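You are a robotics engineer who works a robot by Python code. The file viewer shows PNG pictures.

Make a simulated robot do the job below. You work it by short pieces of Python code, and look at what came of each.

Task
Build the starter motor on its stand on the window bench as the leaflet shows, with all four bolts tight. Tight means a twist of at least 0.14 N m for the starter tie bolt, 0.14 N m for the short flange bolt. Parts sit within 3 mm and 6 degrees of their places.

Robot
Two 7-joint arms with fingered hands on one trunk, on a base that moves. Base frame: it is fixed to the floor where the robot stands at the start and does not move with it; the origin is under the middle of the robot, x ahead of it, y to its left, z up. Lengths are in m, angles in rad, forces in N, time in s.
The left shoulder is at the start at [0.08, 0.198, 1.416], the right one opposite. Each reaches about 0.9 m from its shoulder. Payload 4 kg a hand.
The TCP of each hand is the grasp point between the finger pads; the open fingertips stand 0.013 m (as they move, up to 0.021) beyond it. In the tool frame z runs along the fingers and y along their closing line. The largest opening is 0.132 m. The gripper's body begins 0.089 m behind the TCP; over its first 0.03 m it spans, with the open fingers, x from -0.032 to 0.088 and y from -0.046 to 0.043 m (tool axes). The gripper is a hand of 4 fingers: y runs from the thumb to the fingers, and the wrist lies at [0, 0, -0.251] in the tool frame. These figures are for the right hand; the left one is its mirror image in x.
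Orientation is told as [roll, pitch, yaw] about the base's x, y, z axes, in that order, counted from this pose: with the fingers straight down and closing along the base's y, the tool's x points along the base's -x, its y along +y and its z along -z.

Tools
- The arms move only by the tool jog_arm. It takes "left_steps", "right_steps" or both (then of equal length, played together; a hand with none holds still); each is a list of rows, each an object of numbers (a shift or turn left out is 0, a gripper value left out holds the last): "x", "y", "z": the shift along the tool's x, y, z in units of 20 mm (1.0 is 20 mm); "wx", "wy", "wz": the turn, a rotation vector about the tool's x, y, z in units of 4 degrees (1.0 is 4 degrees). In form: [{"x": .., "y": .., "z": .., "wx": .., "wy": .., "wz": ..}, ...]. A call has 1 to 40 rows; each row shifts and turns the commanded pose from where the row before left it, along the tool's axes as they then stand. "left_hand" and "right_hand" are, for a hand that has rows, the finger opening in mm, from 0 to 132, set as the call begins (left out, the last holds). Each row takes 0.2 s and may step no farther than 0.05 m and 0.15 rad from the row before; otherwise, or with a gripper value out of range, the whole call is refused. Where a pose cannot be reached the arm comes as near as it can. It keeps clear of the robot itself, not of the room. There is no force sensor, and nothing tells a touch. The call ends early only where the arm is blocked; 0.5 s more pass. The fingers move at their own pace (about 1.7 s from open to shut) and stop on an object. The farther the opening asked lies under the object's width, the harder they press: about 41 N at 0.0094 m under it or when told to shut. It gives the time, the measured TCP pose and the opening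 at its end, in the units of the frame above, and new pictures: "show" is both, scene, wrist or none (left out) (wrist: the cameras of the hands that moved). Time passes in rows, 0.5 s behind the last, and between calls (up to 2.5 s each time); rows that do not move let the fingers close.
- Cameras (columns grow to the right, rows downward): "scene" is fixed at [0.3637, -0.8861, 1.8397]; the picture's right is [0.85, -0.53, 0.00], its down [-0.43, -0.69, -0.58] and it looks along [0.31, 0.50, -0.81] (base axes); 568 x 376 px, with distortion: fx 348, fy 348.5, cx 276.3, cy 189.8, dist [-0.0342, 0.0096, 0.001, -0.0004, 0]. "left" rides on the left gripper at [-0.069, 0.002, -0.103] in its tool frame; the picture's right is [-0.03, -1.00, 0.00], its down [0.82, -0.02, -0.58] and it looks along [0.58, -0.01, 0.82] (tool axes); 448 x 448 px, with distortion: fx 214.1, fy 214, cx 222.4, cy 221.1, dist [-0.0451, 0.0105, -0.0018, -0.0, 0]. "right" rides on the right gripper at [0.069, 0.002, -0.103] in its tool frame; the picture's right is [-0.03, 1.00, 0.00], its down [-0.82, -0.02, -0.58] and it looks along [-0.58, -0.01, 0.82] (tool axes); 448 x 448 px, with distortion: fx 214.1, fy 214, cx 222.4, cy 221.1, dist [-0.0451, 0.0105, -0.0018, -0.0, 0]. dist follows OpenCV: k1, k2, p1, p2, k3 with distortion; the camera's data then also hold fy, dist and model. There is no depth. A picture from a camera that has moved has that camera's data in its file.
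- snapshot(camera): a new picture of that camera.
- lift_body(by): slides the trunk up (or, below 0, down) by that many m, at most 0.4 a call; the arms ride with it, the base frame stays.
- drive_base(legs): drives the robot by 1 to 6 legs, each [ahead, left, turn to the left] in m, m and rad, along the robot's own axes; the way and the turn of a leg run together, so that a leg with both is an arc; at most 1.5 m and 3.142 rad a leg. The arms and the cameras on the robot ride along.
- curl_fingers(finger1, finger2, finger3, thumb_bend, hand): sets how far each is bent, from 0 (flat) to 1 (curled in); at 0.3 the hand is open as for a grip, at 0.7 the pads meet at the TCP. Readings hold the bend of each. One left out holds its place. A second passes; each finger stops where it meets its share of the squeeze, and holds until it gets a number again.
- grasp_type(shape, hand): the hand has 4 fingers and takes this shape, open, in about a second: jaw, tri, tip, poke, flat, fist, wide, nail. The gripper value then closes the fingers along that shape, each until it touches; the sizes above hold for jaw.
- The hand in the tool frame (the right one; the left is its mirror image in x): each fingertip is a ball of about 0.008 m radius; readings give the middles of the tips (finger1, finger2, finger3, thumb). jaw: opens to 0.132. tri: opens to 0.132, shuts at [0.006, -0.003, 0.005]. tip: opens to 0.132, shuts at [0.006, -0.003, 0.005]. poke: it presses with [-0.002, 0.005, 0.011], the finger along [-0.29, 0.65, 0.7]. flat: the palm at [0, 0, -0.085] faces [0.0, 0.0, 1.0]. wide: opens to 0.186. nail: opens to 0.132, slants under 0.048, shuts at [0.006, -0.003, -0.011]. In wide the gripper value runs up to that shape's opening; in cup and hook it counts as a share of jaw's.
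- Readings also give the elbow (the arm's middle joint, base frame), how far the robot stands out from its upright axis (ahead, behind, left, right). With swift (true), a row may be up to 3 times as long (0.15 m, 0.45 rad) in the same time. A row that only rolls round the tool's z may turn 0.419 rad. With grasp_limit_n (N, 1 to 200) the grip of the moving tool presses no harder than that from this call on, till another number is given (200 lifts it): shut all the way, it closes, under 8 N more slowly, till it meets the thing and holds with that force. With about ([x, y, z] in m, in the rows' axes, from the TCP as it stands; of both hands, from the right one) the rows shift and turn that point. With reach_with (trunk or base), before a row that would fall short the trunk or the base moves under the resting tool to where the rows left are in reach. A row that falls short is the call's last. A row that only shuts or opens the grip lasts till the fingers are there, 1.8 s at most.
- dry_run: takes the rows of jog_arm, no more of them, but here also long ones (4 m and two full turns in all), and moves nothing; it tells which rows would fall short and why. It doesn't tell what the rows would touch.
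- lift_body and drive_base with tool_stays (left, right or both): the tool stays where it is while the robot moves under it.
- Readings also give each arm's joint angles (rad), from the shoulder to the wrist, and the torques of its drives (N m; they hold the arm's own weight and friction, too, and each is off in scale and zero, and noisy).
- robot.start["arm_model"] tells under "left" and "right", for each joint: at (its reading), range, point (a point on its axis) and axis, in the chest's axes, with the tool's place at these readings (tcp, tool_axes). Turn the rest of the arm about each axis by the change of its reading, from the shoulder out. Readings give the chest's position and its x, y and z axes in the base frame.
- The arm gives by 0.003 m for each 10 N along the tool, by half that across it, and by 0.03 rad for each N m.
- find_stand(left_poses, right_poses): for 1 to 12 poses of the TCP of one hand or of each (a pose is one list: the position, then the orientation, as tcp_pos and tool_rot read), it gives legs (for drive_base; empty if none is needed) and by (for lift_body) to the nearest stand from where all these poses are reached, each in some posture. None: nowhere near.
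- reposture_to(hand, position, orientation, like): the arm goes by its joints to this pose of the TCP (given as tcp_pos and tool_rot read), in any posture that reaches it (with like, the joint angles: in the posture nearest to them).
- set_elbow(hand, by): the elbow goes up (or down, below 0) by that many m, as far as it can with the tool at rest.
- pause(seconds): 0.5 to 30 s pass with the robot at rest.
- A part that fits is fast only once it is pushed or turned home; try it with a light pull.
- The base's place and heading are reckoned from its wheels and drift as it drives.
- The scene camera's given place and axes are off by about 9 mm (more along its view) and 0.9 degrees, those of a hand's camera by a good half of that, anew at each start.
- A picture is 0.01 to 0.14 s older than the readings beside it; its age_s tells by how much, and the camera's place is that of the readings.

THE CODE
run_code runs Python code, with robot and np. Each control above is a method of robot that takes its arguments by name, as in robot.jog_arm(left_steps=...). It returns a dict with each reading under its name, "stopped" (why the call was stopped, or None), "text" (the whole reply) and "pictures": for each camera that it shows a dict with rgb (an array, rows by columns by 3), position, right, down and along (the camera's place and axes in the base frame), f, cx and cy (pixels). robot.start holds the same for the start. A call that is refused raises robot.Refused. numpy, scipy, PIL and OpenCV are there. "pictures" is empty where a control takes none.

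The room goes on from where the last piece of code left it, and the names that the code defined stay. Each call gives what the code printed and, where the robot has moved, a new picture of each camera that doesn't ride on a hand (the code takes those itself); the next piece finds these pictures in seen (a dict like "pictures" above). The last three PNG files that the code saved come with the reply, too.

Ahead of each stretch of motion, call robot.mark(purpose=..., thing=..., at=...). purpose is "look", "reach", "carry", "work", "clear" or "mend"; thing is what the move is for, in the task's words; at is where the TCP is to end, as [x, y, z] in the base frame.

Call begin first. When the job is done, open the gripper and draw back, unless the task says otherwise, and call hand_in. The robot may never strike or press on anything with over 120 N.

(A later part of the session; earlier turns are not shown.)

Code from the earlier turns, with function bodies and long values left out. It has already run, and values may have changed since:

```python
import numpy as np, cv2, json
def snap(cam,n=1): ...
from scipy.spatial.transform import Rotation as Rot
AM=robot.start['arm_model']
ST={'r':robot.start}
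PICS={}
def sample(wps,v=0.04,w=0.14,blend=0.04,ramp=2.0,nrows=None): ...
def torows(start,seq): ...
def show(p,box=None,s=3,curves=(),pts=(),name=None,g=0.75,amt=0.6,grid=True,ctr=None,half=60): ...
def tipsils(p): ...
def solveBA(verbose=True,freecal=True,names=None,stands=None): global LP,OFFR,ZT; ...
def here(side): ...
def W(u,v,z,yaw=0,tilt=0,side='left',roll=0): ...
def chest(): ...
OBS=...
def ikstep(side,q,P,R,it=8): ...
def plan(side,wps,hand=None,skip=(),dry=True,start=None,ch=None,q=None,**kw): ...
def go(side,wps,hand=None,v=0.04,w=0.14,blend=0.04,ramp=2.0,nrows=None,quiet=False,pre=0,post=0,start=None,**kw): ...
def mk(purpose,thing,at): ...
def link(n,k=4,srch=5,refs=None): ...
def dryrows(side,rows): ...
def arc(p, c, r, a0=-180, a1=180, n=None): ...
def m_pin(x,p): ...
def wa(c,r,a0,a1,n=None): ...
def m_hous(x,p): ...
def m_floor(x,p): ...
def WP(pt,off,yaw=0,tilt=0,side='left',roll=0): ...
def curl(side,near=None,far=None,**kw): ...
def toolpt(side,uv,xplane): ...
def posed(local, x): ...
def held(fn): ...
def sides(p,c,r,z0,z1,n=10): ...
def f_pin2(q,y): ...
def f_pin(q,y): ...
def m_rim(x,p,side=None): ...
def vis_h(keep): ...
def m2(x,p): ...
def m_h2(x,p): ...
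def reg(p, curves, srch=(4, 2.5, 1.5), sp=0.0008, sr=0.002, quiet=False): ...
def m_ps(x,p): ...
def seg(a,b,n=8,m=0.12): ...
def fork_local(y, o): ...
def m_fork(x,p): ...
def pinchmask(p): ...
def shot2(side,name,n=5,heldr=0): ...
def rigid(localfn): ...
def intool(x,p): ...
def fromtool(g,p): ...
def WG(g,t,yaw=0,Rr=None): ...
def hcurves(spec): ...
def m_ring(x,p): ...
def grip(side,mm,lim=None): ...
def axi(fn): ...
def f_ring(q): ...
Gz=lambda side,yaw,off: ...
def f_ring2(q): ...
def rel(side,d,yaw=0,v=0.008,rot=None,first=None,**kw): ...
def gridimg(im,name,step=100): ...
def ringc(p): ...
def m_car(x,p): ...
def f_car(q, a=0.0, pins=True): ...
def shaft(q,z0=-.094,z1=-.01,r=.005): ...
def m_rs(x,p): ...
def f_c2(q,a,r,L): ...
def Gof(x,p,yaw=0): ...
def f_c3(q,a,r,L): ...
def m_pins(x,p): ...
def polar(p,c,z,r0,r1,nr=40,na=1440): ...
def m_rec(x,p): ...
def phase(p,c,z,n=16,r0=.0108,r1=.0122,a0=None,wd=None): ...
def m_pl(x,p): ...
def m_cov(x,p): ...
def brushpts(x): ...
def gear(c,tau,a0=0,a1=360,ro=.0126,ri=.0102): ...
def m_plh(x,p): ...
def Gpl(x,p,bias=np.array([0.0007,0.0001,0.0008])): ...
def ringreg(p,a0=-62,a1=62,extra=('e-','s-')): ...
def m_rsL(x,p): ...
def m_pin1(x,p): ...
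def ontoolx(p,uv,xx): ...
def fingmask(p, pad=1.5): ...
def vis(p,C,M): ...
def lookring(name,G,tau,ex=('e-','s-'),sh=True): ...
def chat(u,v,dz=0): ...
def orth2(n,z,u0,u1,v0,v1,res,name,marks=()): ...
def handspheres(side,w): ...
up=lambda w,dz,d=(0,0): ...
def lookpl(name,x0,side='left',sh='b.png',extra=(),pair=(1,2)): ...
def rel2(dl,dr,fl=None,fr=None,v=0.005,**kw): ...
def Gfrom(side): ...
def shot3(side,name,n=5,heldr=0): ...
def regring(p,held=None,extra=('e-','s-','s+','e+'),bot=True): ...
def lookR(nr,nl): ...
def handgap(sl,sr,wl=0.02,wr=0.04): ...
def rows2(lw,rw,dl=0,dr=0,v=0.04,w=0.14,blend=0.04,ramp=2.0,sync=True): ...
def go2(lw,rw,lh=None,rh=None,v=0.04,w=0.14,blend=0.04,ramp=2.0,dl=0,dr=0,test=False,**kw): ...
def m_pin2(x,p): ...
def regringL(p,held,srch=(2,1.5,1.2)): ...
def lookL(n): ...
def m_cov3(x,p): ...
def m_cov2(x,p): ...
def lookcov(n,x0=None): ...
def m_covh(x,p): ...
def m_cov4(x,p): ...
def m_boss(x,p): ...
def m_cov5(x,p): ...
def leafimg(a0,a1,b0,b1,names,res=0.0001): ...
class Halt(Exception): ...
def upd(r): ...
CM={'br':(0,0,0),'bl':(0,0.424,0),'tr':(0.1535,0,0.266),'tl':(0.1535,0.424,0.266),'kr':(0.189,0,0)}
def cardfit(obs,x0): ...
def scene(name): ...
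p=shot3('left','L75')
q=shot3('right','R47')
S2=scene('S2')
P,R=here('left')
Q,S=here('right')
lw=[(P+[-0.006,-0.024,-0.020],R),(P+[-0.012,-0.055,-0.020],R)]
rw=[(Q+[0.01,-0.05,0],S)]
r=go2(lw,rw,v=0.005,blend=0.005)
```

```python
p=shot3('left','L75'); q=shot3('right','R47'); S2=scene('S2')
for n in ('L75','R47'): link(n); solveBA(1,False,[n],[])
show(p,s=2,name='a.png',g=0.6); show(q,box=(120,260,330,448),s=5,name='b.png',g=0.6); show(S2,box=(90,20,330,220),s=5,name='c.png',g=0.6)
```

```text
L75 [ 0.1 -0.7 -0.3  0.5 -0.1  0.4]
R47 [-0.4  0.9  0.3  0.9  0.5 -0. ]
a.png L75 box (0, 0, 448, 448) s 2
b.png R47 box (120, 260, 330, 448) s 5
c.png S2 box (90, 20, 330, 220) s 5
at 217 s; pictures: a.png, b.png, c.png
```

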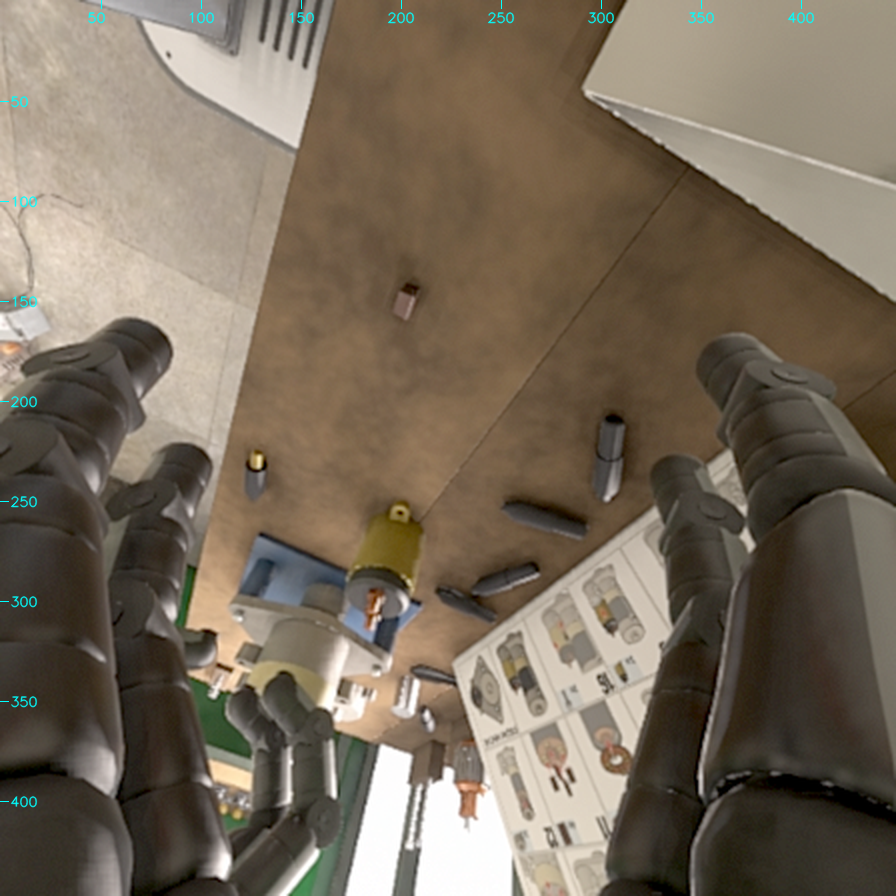

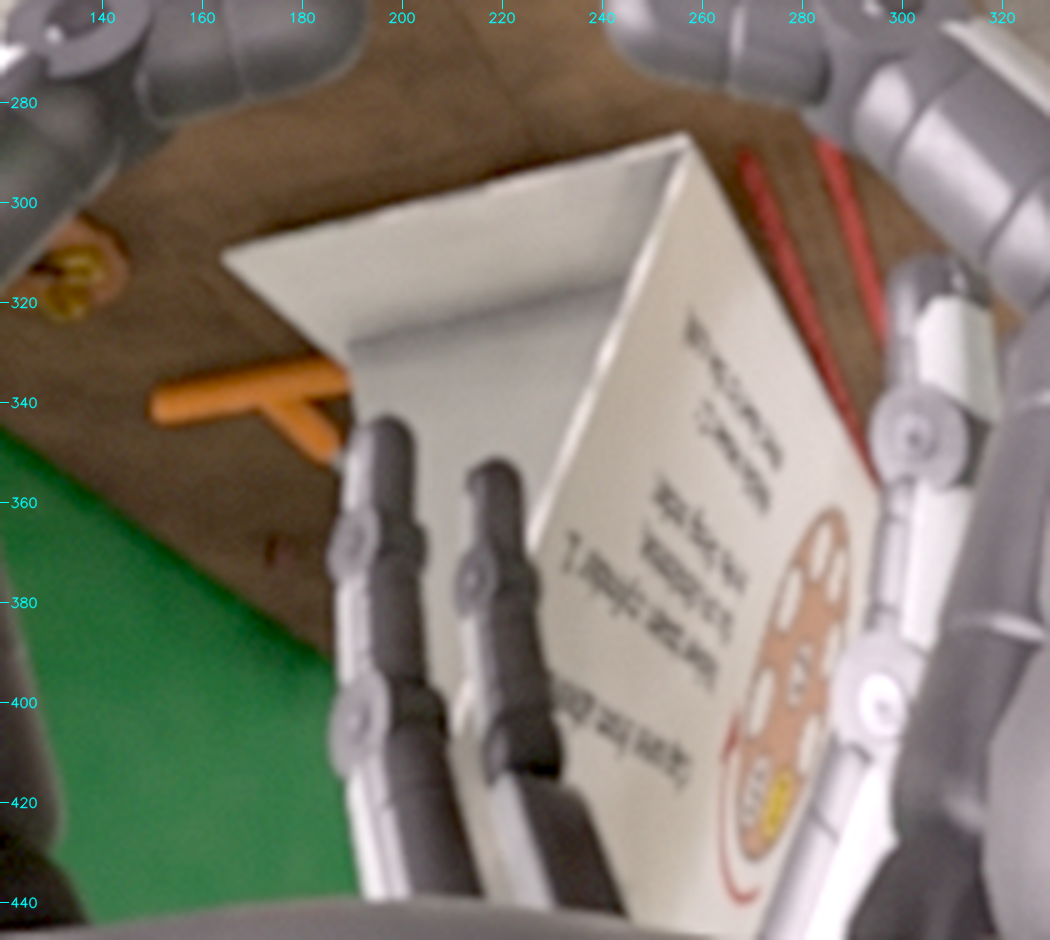

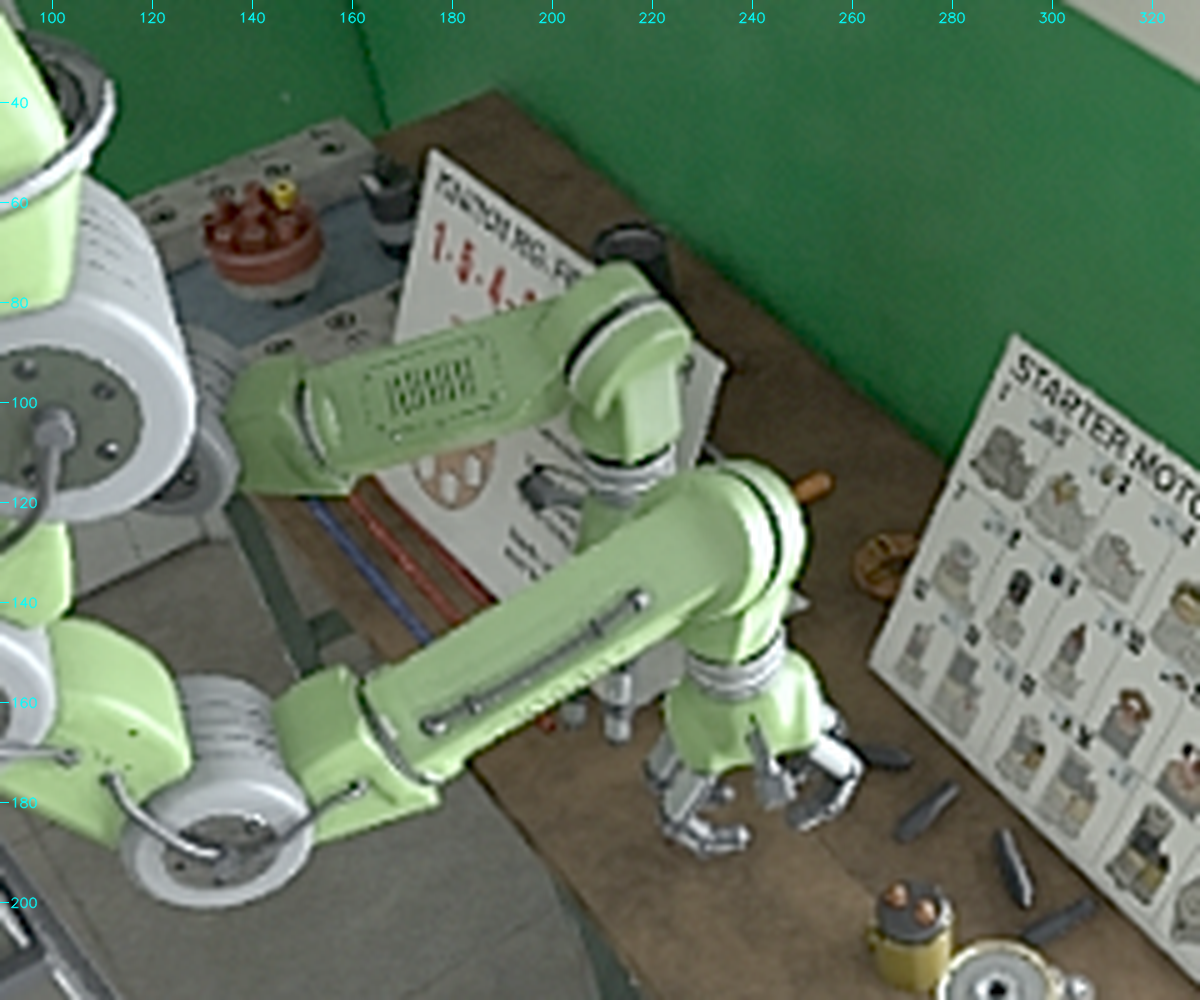

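```python
obs=[(p,'br',(291.3,45.3)),(q,'br',(257,286.3)),(q,'kr',(164,311.)),(S2,'tl',(176,49.5)),(S2,'tr',(234.3,92.5)),(S2,'kr',(251,140.))]
xcard=cardfit(obs,[0.61,-0.03,0.762,0,0,0])
def setcard(x):
    Rr=Rot.from_rotvec([0,0,x[5]]).as_matrix(); Rf=Rot.from_euler('y',30,degrees=True).as_matrix()
    OBS['card']=('box',np.array([x[0],x[1],0.76])+Rr@np.array([0.0785,0.212,0.133]),Rr@Rf,np.array([0.002,0.212,0.1535]))
print(OBS['card']); setcard(xcard); print(OBS['card'])
print(np.array(AM['left']['range']).round(2).tolist()); print(ST['r']['left_elbow'],chest()[0])
```

```text
[ 0.6165 -0.0318  0.7799] [-3.0717 -1.5103  1.2933] [ 0.1  0.3 -0.2 -0.1  0.8 -0.4  0.3 -0.9 -1.  -0.7 -0.3  0.3]
{'br': array([ 0.616, -0.032,  0.78 ]), 'bl': array([0.607, 0.392, 0.757]), 'tr': array([ 0.763, -0.014,  1.049]), 'tl': array([0.753, 0.409, 1.026]), 'kr': array([ 0.805, -0.027,  0.785])}
('box', array([0.6684, 0.0854, 0.8929]), array([[ 0.866 ,  0.008 ,  0.5   ],
       [-0.0069,  1.    , -0.004 ],
       [-0.5   ,  0.    ,  0.866 ]]), array([0.002 , 0.212 , 0.1535]))
('box', array([0.6902, 0.1819, 0.893 ]), array([[ 0.8658, -0.0226,  0.4999],
       [ 0.0195,  0.9997,  0.0113],
       [-0.5   ,  0.    ,  0.866 ]]), array([0.002 , 0.212 , 0.1535]))
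[[-1.87, 1.87], [-1.15, 2.16], [-0.45, 1.66], [0.03, 2.57], [-2.86, 2.86], [-2.86, 2.86], [-3.0, 3.0]]
[0.3968, 0.1534, 1.1075] [ 0.2462 -0.022   1.401 ]
at 217 s; pictures: none, as the robot has not moved
```

```python
Rc_=Rot.from_rotvec(xcard[3:]).as_matrix(); f=np.array([0.5,0,0.866]); nrm=np.array([-0.866,0,0.5]); ev=np.array([0,1.,0]); a=np.radians(32)
zt=np.cos(a)*ev-np.sin(a)*f; xt=np.cos(a)*f+np.sin(a)*ev   # right hand: camera on +x
Rg=np.c_[xt,np.cross(zt,xt),zt]; print(np.linalg.det(Rg),Rg.round(2))
gp=np.array([0,0.024,0])+0.088*f-0.002*nrm
def cardgrip(x,back=0):
    Rr=Rot.from_rotvec(x[3:]).as_matrix(); R=Rr@Rg; return (np.array(x[:3])+Rr@gp-R[:,2]*(0.005+back),R)
g0=cardgrip(xcard); pre=cardgrip(xcard,0.06)
P,R=here('left'); Q,S=here('right')
lw=[(P+[-0.05,0.0,0.005],R),W(0.545,0.16,0.92,-30)]
rw=[pre]
print(g0[0],pre[0],np.degrees(Rot.from_matrix(pre[1]@S.T).magnitude()))
plan('left',lw,hand=90); qq=plan('right',rw,hand=60,dry=False)
xt_=np.array([0.591,-0.123,0.762,0,0,-0.008])
qq=plan('right',[g0,cardgrip(xt_)],hand=40,start=pre,q=qq,skip=('card',))
go2(lw,rw,lh=90,rh=44,dr=5,test=True)
```

```text
0.999956 [[ 0.42  0.87 -0.26]
 [ 0.53  0.    0.85]
 [ 0.73 -0.5  -0.46]]
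[ 0.661  -0.0068  0.8574] [ 0.6772 -0.0558  0.888 ] 177.5246312851333
left 10 rows; every row is in reach | close: {} of 32 | ik 0.0002 [-0.08 -0.7   0.67  1.95  2.19  2.46  0.17]
right 25 rows;  | close: {('hand', 'card'): (0.015, 36)} of 39 | ik 0.0656 [ 0.11  0.38 -0.32  1.6   2.84  2.86  2.2 ]
right 6 rows;  | close: {} of 14 | ik 0.1107 [ 0.23  0.29 -0.32  1.58  2.84  2.85  2.15]
30 rows right hand would fall short: row 27, 28, 29 (row 27: joint 5 at its end (1 is at the shoulder); short by 0.005 m and 0.07 rad; another posture of the arm reaches the last pose; with reach_with the robot looks for a place from which the rows are in reach) gap 0.067
at 217 s; pictures: scene
```

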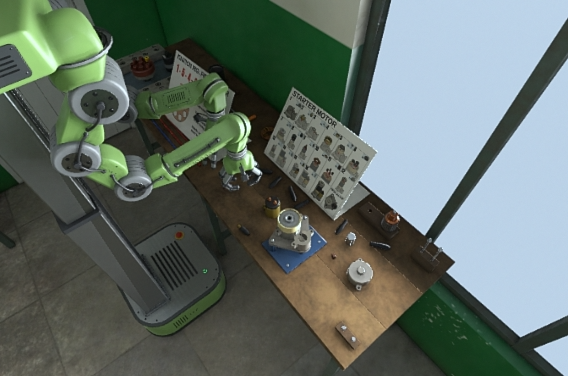

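```python
for ad in (32,45):
    a=np.radians(ad); zt=np.cos(a)*ev-np.sin(a)*f; xt=-(np.cos(a)*f+np.sin(a)*ev); Rg=Rot.from_matrix(np.c_[xt,np.cross(zt,xt),zt]).as_matrix()
    gp=np.array([0,0.024 if ad<40 else 0.026,0])+0.095*f-0.002*nrm
    g0=cardgrip(xcard); pre=cardgrip(xcard,0.065); rw=[pre]
    print(ad,g0[0],pre[0],np.degrees(Rot.from_matrix(pre[1]@S.T).magnitude()))
    qq=plan('right',rw,hand=60,dry=False)
    qq=plan('right',[g0,cardgrip(xt_)],hand=40,start=pre,q=qq,skip=('card',))
    go2(lw,rw,lh=90,rh=44,dr=5,test=True)
    H=handspheres('right',0.044); 
    for w_ in (g0,):
        Sx=H[:,:3]@w_[1].T+w_[0]; Rr=Rot.from_rotvec(xcard[3:]).as_matrix(); L=(Sx-xcard[:3])@Rr
        dn=L@nrm; dv=L[:,1]; d=np.hypot(np.maximum(-dv,0),np.abs(dn))-H[:,3]; print('min dist to face',d.min().round(4),'body',d[-11:].min().round(4))
```

```text
32 [ 0.6643 -0.0064  0.8635] [ 0.6819 -0.0595  0.8967] 58.90015217186795
right 10 rows;  | close: {('hand', 'card'): (0.019, 24)} of 25 | ik 0.05 [ 0.12  0.21  0.06  1.39  2.86  2.8  -0.83]
right 6 rows;  | close: {} of 15 | ik 0.0905 [ 0.25  0.14  0.06  1.26  2.86  2.78 -1.02]
15 rows right hand would fall short: row 13, 14, 15 (row 13: joint 5 at its end (1 is at the shoulder); short by 0.018 m and 0.07 rad; another posture of the arm reaches the last pose; with reach_with the robot looks for a place from which the rows are in reach) gap 0.067
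min dist to face 0.02 body 0.0456
45 [ 0.6647 -0.0037  0.8641] [ 0.6876 -0.0469  0.9069] 48.859422786792834
right 9 rows;  | close: {('hand', 'card'): (0.014, 24)} of 26 | ik 0.0107 [-0.01  0.32  0.    1.34  2.86  2.63 -0.67]
right 6 rows;  | close: {} of 15 | ik 0.0552 [ 0.15  0.21  0.    1.26  2.86  2.59 -0.86]
14 rows right hand would fall short: row 14 (row 14: joint 5 at its end (1 is at the shoulder); short by 0.008 m and 0.035 rad; another posture of the arm reaches the last pose; with reach_with the robot looks for a place from which the rows are in reach) gap 0.067
min dist to face 0.02 body 0.0262
at 217 s; pictures: scene
```

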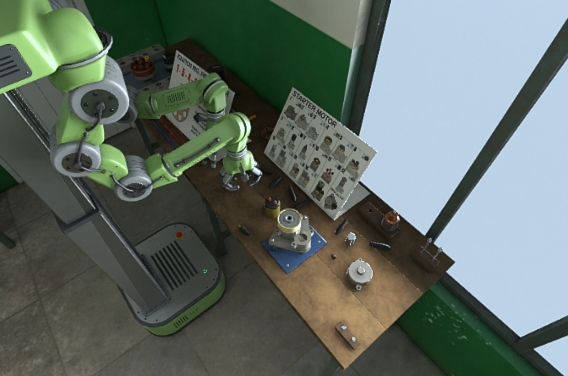

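```python
Rr0=Rot.from_rotvec(xcard[3:]).as_matrix(); gp=np.array([0,0.016,0])+0.10*f-0.002*nrm; g_w=xcard[:3]+Rr0@gp
Rr1=Rot.from_rotvec(xt_[3:]).as_matrix(); g_t=xt_[:3]+Rr1@gp; print(g_w,g_t)
C,CR=chest(); q0=np.array(ST['r']['right_joint angles']); FRj=np.array([-0.018,0,0.005])
def track(side,q,seq):
    worst=0
    for P,R in seq: q,e=ikstep(side,q,CR.T@(P-C),CR.T@R); worst=max(worst,e)
    return q,worst
for yaw in (90,80,70):
  for tilt in (20,28,36):
    for roll in (0,-12,12):
        g0=WP(g_w,FRj,yaw,tilt,'right',roll); pre=(g0[0]+[0,-0.05,0.01],g0[1]); g1=(g0[0]+g_t-g_w,g0[1])
        q1,e1=track('right',q0,sample([(Q,S),pre,g0],v=0.02,ramp=0)); q2,e2=track('right',q1,sample([g0,g1],v=0.02,ramp=0))
        H=handspheres('right',0.044); L=(H[:,:3]@g0[1].T+g0[0]-xcard[:3])@Rr0; d=np.hypot(np.maximum(-L[:,1],0),np.abs(L@nrm))-H[:,3]
        H0=handspheres('right',0.0); L0=(H0[:,:3]@g0[1].T+g0[0]-xcard[:3])@Rr0; d0=np.hypot(np.maximum(-L0[:,1],0),np.abs(L0@nrm))-H0[:,3]
        print(yaw,tilt,roll,'ang',round(np.degrees(np.arccos(abs(g0[1][:,1]@nrm)))),'ik',round(max(e1,e2),3),q1[4:6].round(2),q2[4:6].round(2),'open',d.min().round(3),'body',d[-11:].min().round(3))
```

```text
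[ 0.6655 -0.01    0.8658] [ 0.6429 -0.1074  0.8476]
90 20 0 ang 30 ik 0.0 [2.82 1.98] [2.81 2.04] open 0.004 body 0.027
90 20 -12 ang 41 ik 0.014 [2.85 1.74] [2.86 1.88] open 0.002 body 0.043
90 20 12 ang 19 ik 0.0 [2.75 2.22] [2.66 2.31] open 0.007 body 0.014
90 28 0 ang 30 ik 0.025 [2.85 2.14] [2.85 2.19] open 0.014 body 0.036
90 28 -12 ang 41 ik 0.072 [2.86 1.99] [2.86 2.08] open 0.008 body 0.049
90 28 12 ang 20 ik 0.0 [2.86 2.26] [2.71 2.42] open 0.018 body 0.026
90 36 0 ang 30 ik 0.074 [2.86 2.35] [2.86 2.38] open 0.014 body 0.046
90 36 -12 ang 40 ik 0.121 [2.85 2.24] [2.85 2.3 ] open 0.009 body 0.056
90 36 12 ang 21 ik 0.036 [2.85 2.42] [2.84 2.39] open 0.019 body 0.037
80 20 0 ang 31 ik 0.0 [2.83 1.91] [2.84 1.97] open 0.01 body 0.034
80 20 -12 ang 43 ik 0.011 [2.82 1.64] [2.86 1.76] open 0.006 body 0.048
80 20 12 ang 20 ik 0.0 [2.8  2.15] [2.72 2.24] open 0.014 body 0.022
80 28 0 ang 31 ik 0.043 [2.85 2.11] [2.85 2.18] open 0.012 body 0.043
80 28 -12 ang 43 ik 0.077 [2.85 1.84] [2.85 1.95] open 0.006 body 0.055
80 28 12 ang 20 ik 0.021 [2.85 2.27] [2.81 2.31] open 0.018 body 0.034
80 36 0 ang 31 ik 0.099 [2.82 2.34] [2.82 2.39] open 0.012 body 0.052
80 36 -12 ang 43 ik 0.136 [2.83 2.13] [2.83 2.18] open 0.006 body 0.061
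80 36 12 ang 20 ik 0.063 [2.86 2.43] [2.86 2.41] open 0.018 body 0.044
70 20 0 ang 36 ik 0.0 [2.82 1.84] [2.86 1.88] open 0.01 body 0.04
70 20 -12 ang 47 ik 0.0 [2.74 1.6 ] [2.86 1.63] open 0.004 body 0.053
70 20 12 ang 24 ik 0.0 [2.85 2.07] [2.79 2.16] open 0.016 body 0.03
70 28 0 ang 36 ik 0.051 [2.86 1.99] [2.86 2.09] open 0.01 body 0.049
70 28 -12 ang 48 ik 0.064 [2.84 1.59] [2.84 1.76] open 0.004 body 0.059
70 28 12 ang 24 ik 0.037 [2.86 2.24] [2.86 2.25] open 0.016 body 0.041
70 36 0 ang 36 ik 0.114 [2.84 2.22] [2.84 2.27] open 0.01 body 0.057
70 36 -12 ang 47 ik 0.129 [2.84 1.89] [2.84 1.92] open 0.005 body 0.065
70 36 12 ang 24 ik 0.085 [2.85 2.42] [2.85 2.44] open 0.016 body 0.051
at 217 s; pictures: none, as the robot has not moved
```

```python
g0=WP(g_w,FRj,83,22,'right',16); pre=(g0[0]+[0,-0.05,0.008],g0[1]); g1=(g0[0]+g_t-g_w,g0[1])
q1,e1=track('right',q0,sample([(Q,S),pre,g0],v=0.02,ramp=0)); q2,e2=track('right',q1,sample([g0,g1],v=0.02,ramp=0))
H=handspheres('right',0.044); L=(H[:,:3]@g0[1].T+g0[0]-xcard[:3])@Rr0; d=np.hypot(np.maximum(-L[:,1],0),np.abs(L@nrm))-H[:,3]
print(np.degrees(np.arccos(abs(g0[1][:,1]@nrm))),e1,e2,q1.round(2),q2.round(2),d.min(),d[-11:].min())
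rw=[pre]; plan('right',rw,hand=44,dry=False)
go2(lw,rw,lh=90,rh=44,dr=5,v=0.03,test=True)
```

```text
15.2192435353766 1.1240747295635768e-06 4.34994482561274e-07 [-0.22 -0.05  0.51  1.19  2.81  2.22 -0.43] [ 0.02 -0.18  0.57  1.22  2.69  2.33 -0.74] 0.015877304039706032 0.02016999105157527
right 8 rows;  | close: {('hand', 'card'): (0.029, 22)} of 23 | ik 0.0002 [-0.1  -0.11  0.58  1.2   2.71  2.35 -0.61]
15 rows every row is in reach gap 0.064
at 217 s; pictures: scene
```

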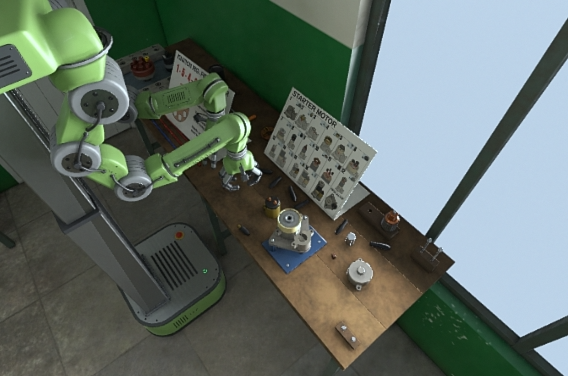

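```python
lw=[(P+[-0.045,0.0,0.0],R),W(0.565,0.17,0.905,-30)]
plan('left',lw,hand=90,dry=False)
mk('mend','ignition card',g1[0])
r=upd(robot.grasp_type(shape='jaw',hand='right'))
r=go2(lw,rw,lh=90,rh=44,dr=5,v=0.03); print(r['left_joint torques'],r['right_joint torques'])
```

```text
left 11 rows;  | close: {} of 33 | ik 0.0002 [-0.03 -0.62  0.63  1.88  2.23  2.41  0.16]
left 15 rows; at [0.5658 0.1693 0.9029] err mm [ 0.8 -0.7 -2.1] deg [-0.43  0.    0.04] grip 0.0873 q [-0.024, -0.614, 0.613, 1.864, 2.264, 2.367, 0.182] t 221.8
right 15 rows; at [ 0.6639 -0.0772  0.8705] err mm [-0.7  1.4 -0.9] deg [-0.12  0.01  0.15] grip 0.0441 q [-0.106, -0.106, 0.571, 1.192, 2.731, 2.316, -0.593] t 221.8
[-0.42, 3.01, 8.3, 4.23, -0.02, -0.14, 0.08] [-0.45, 9.6, 9.98, 5.97, 0.44, 0.42, 0.07]
at 222 s; pictures: scene
```

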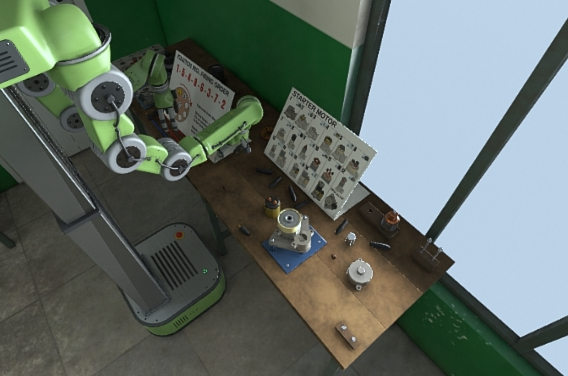

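```python
q=shot3('right','R48'); p=shot3('left','L76')
def cardcurves(x):
    Rr=Rot.from_rotvec(x[3:]).as_matrix(); T=lambda k:np.array(x[:3])+Rr@np.array(CM[k])
    return [np.linspace(T(a),T(b),30) for a,b in (('br','tr'),('br','kr'),('br','bl'),('bl','tl'),('tl','tr'))]
show(q,s=2,name='a.png',curves=cardcurves(xcard)+tipsils(q),pts=[g_w],g=0.7); show(p,s=2,name='b.png',curves=cardcurves(xcard),g=0.7)
```

```text
a.png R48 box (0, 0, 448, 448) s 2
b.png L76 box (0, 0, 448, 448) s 2
at 222 s; pictures: a.png, b.png
```

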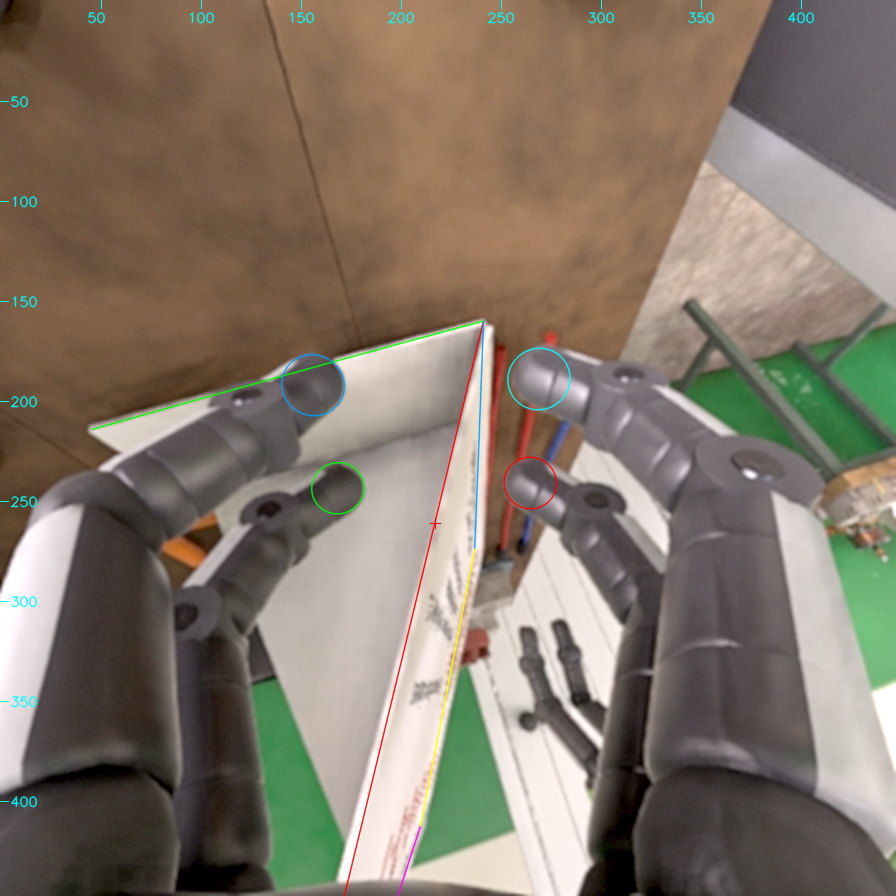

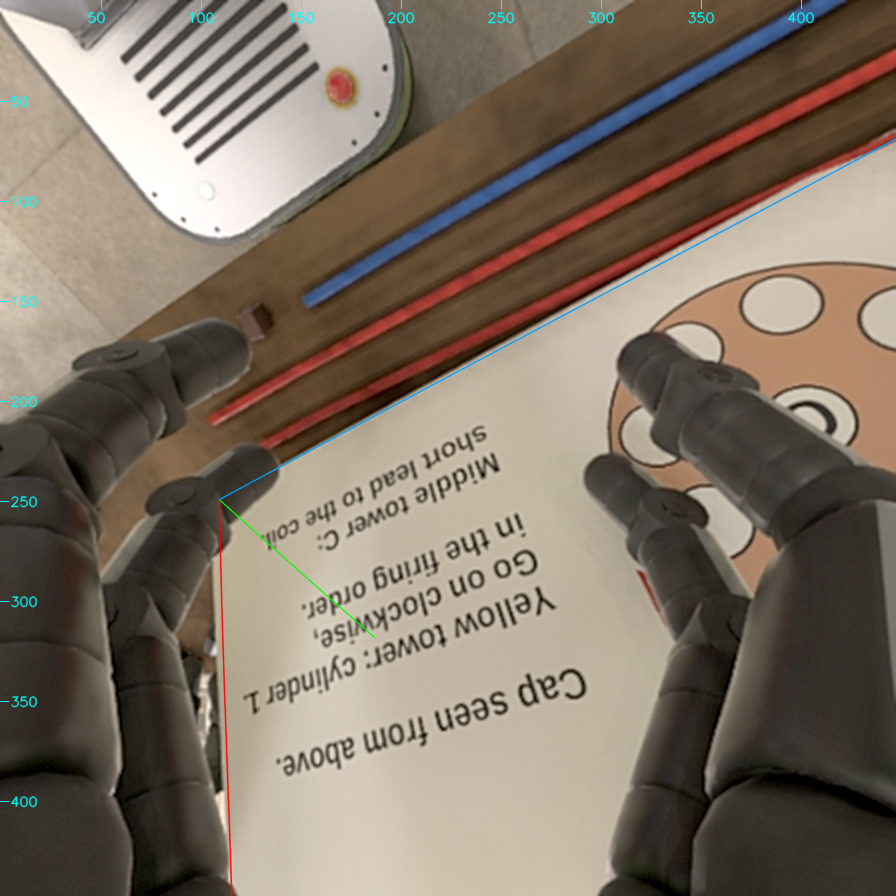

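```python
g0=(g0[0]+0.003*nrm+[0,0.002,0],g0[1])
r=go('right',[g0],v=0.02)
r=grip('right',0,40); print(r['right_joint torques'])
```

```text
right 5 rows; at [ 0.6624 -0.0268  0.8662] err mm [ 0.3 -0.2  1.2] deg [-0.2   0.01  0.13] grip 0.0441 q [-0.232, -0.058, 0.513, 1.189, 2.815, 2.21, -0.414] t 223.1
right tips [[0.0182, 0.0061, 0.0056], [-0.0182, 0.0056, 0.0048], [-0.0178, -0.0084, 0.0045], [0.0175, -0.0039, 0.0053]] bend [0.71, 0.71, 0.7, 0.7] grip 0.0 t 225.6
[-0.59, 10.57, 10.08, 6.03, 0.47, 0.32, 0.08]
at 226 s; pictures: scene
```

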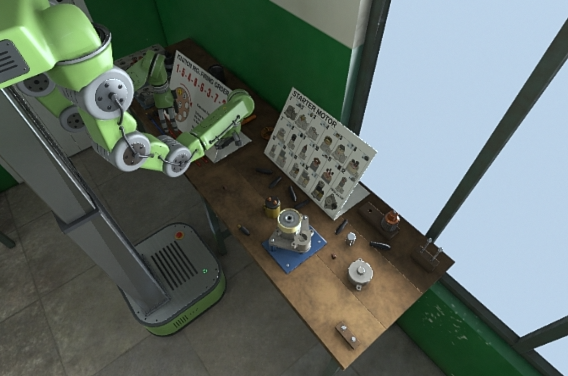

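```python
q=shot3('right','R49'); show(q,s=2,name='a.png',curves=cardcurves(xcard)[:3],g=0.7)
```

```text
a.png R49 box (0, 0, 448, 448) s 2
at 226 s; pictures: a.png
```

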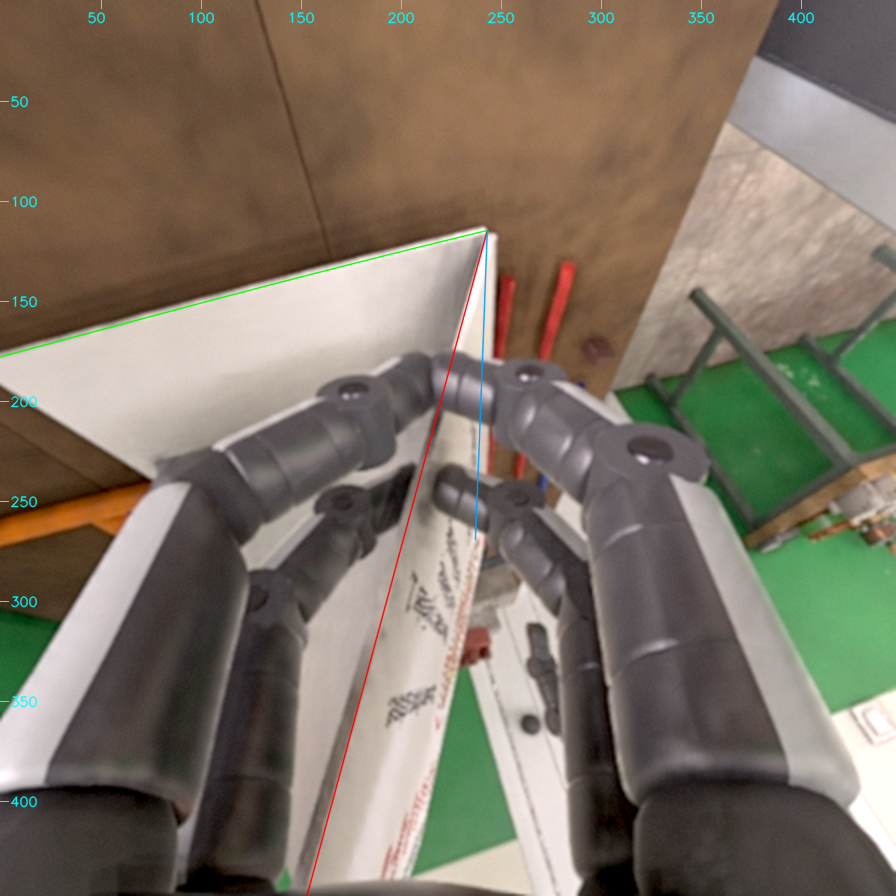

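```python
Q0,S0_=here('right')
r=go('right',[(Q0+[-0.016,-0.004,0.003],S0_),(Q0+[-0.025,-0.035,0.0],S0_)],v=0.007,blend=0.006); print(r['right_fingertips'],r['right_joint torques'])
```

```text
right 9 rows; at [ 0.6371 -0.062   0.8664] err mm [-0.2  0.   0.6] deg [ 0.04  0.14 -0.18] grip 0.0 q [-0.155, -0.185, 0.569, 1.276, 2.759, 2.288, -0.524] t 227.9
[[0.0183, 0.0053, 0.004], [-0.0183, 0.0048, 0.0038], [-0.0184, -0.008, 0.004], [0.018, -0.0018, 0.003]] [-0.44, 8.97, 10.11, 6.64, 0.52, 0.36, -0.08]
at 228 s; pictures: scene
```

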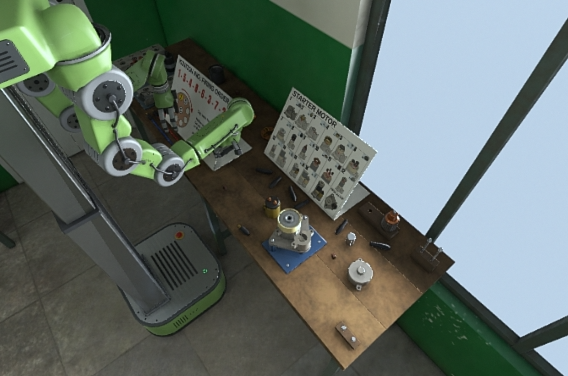

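```python
q=shot3('right','R50'); p=shot3('left','L77'); x1=xcard.copy(); x1[:3]+=here('right')[0]-Q0
show(q,s=2,name='a.png',curves=cardcurves(x1)[:3],g=0.7); show(p,s=2,name='b.png',curves=cardcurves(xt_)[:3],g=0.7)
```

```text
a.png R50 box (0, 0, 448, 448) s 2
b.png L77 box (0, 0, 448, 448) s 2
at 228 s; pictures: a.png, b.png
```

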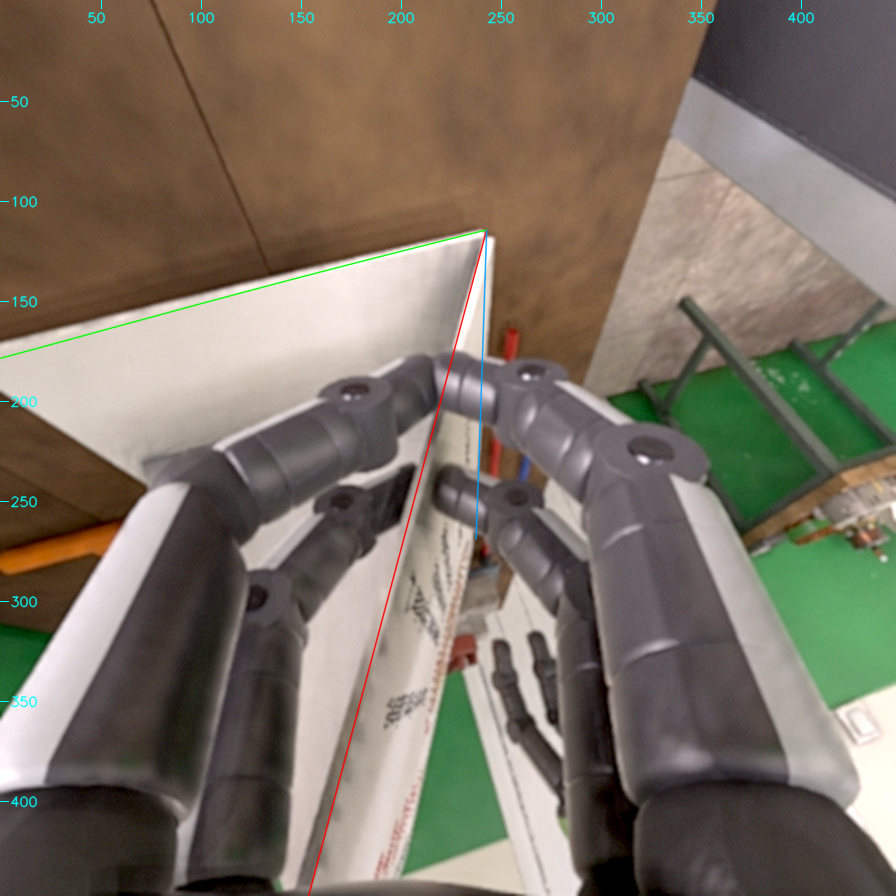

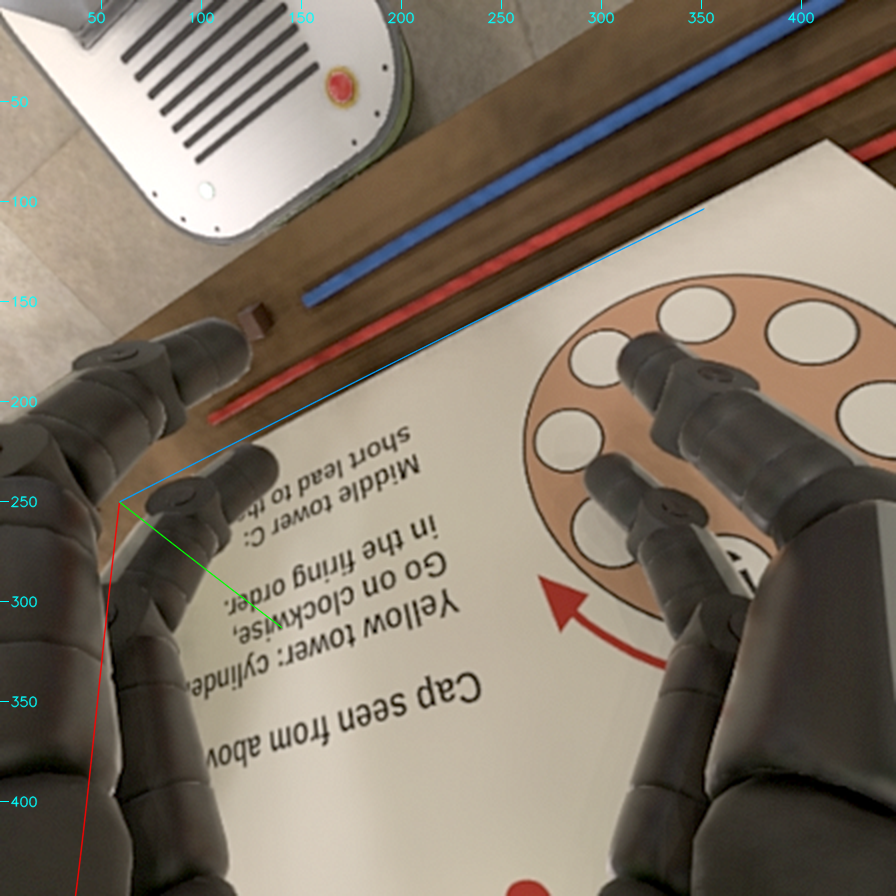

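```python
r=go('right',[(Q0+[-0.0235,-0.080,-0.006],S0_),(Q0+[-0.023,-0.0975,-0.0185],S0_)],v=0.01,blend=0.01); print(r['right_fingertips'],r['right_joint torques'])
Q,S=here('right')
mk('clear','ignition card',Q+[0,-0.05,0.02])
r=go('right',[(Q+[0,-0.05,0.02],S)],hand=44,pre=3,v=0.02)
```

```text
right 9 rows; at [ 0.6395 -0.1244  0.8456] err mm [ 0.2  0.  -1.7] deg [ 0.16  0.28 -0.17] grip 0.0 q [0.014, -0.187, 0.567, 1.213, 2.707, 2.313, -0.73] t 230.0
[[0.0183, 0.0053, 0.004], [-0.0183, 0.0048, 0.0038], [-0.0184, -0.008, 0.004], [0.018, -0.0018, 0.003]] [-0.11, 8.52, 9.88, 6.77, 0.47, 0.26, 0.01]
right 5 rows; at [ 0.6392 -0.1735  0.8659] err mm [-0.3  1.   0.3] deg [-0.03 -0.36  0.12] grip 0.0433 q [0.147, -0.23, 0.674, 1.194, 2.562, 2.475, -0.958] t 232.6
at 233 s; pictures: scene
```

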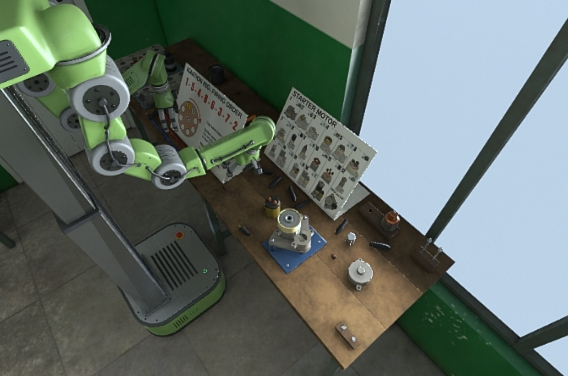

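```python
q=shot3('right','R51'); p=shot3('left','L78'); S3=scene('S3')
for n in ('L78','R51'): link(n); solveBA(1,False,[n],[])
show(q,s=2,name='a.png',curves=cardcurves(xt_)[:3],g=0.7); show(p,s=2,name='b.png',curves=cardcurves(xt_),g=0.7); show(S3,box=(90,20,330,220),s=5,name='c.png',g=0.6,curves=cardcurves(xt_))
```

```text
L78 [0. 0. 0. 0. 0. 0.]
R51 [ 0.   0.6  0.6  0.4 -0.3 -1.2]
a.png R51 box (0, 0, 448, 448) s 2
b.png L78 box (0, 0, 448, 448) s 2
c.png S3 box (90, 20, 330, 220) s 5
at 233 s; pictures: a.png, b.png, c.png
```

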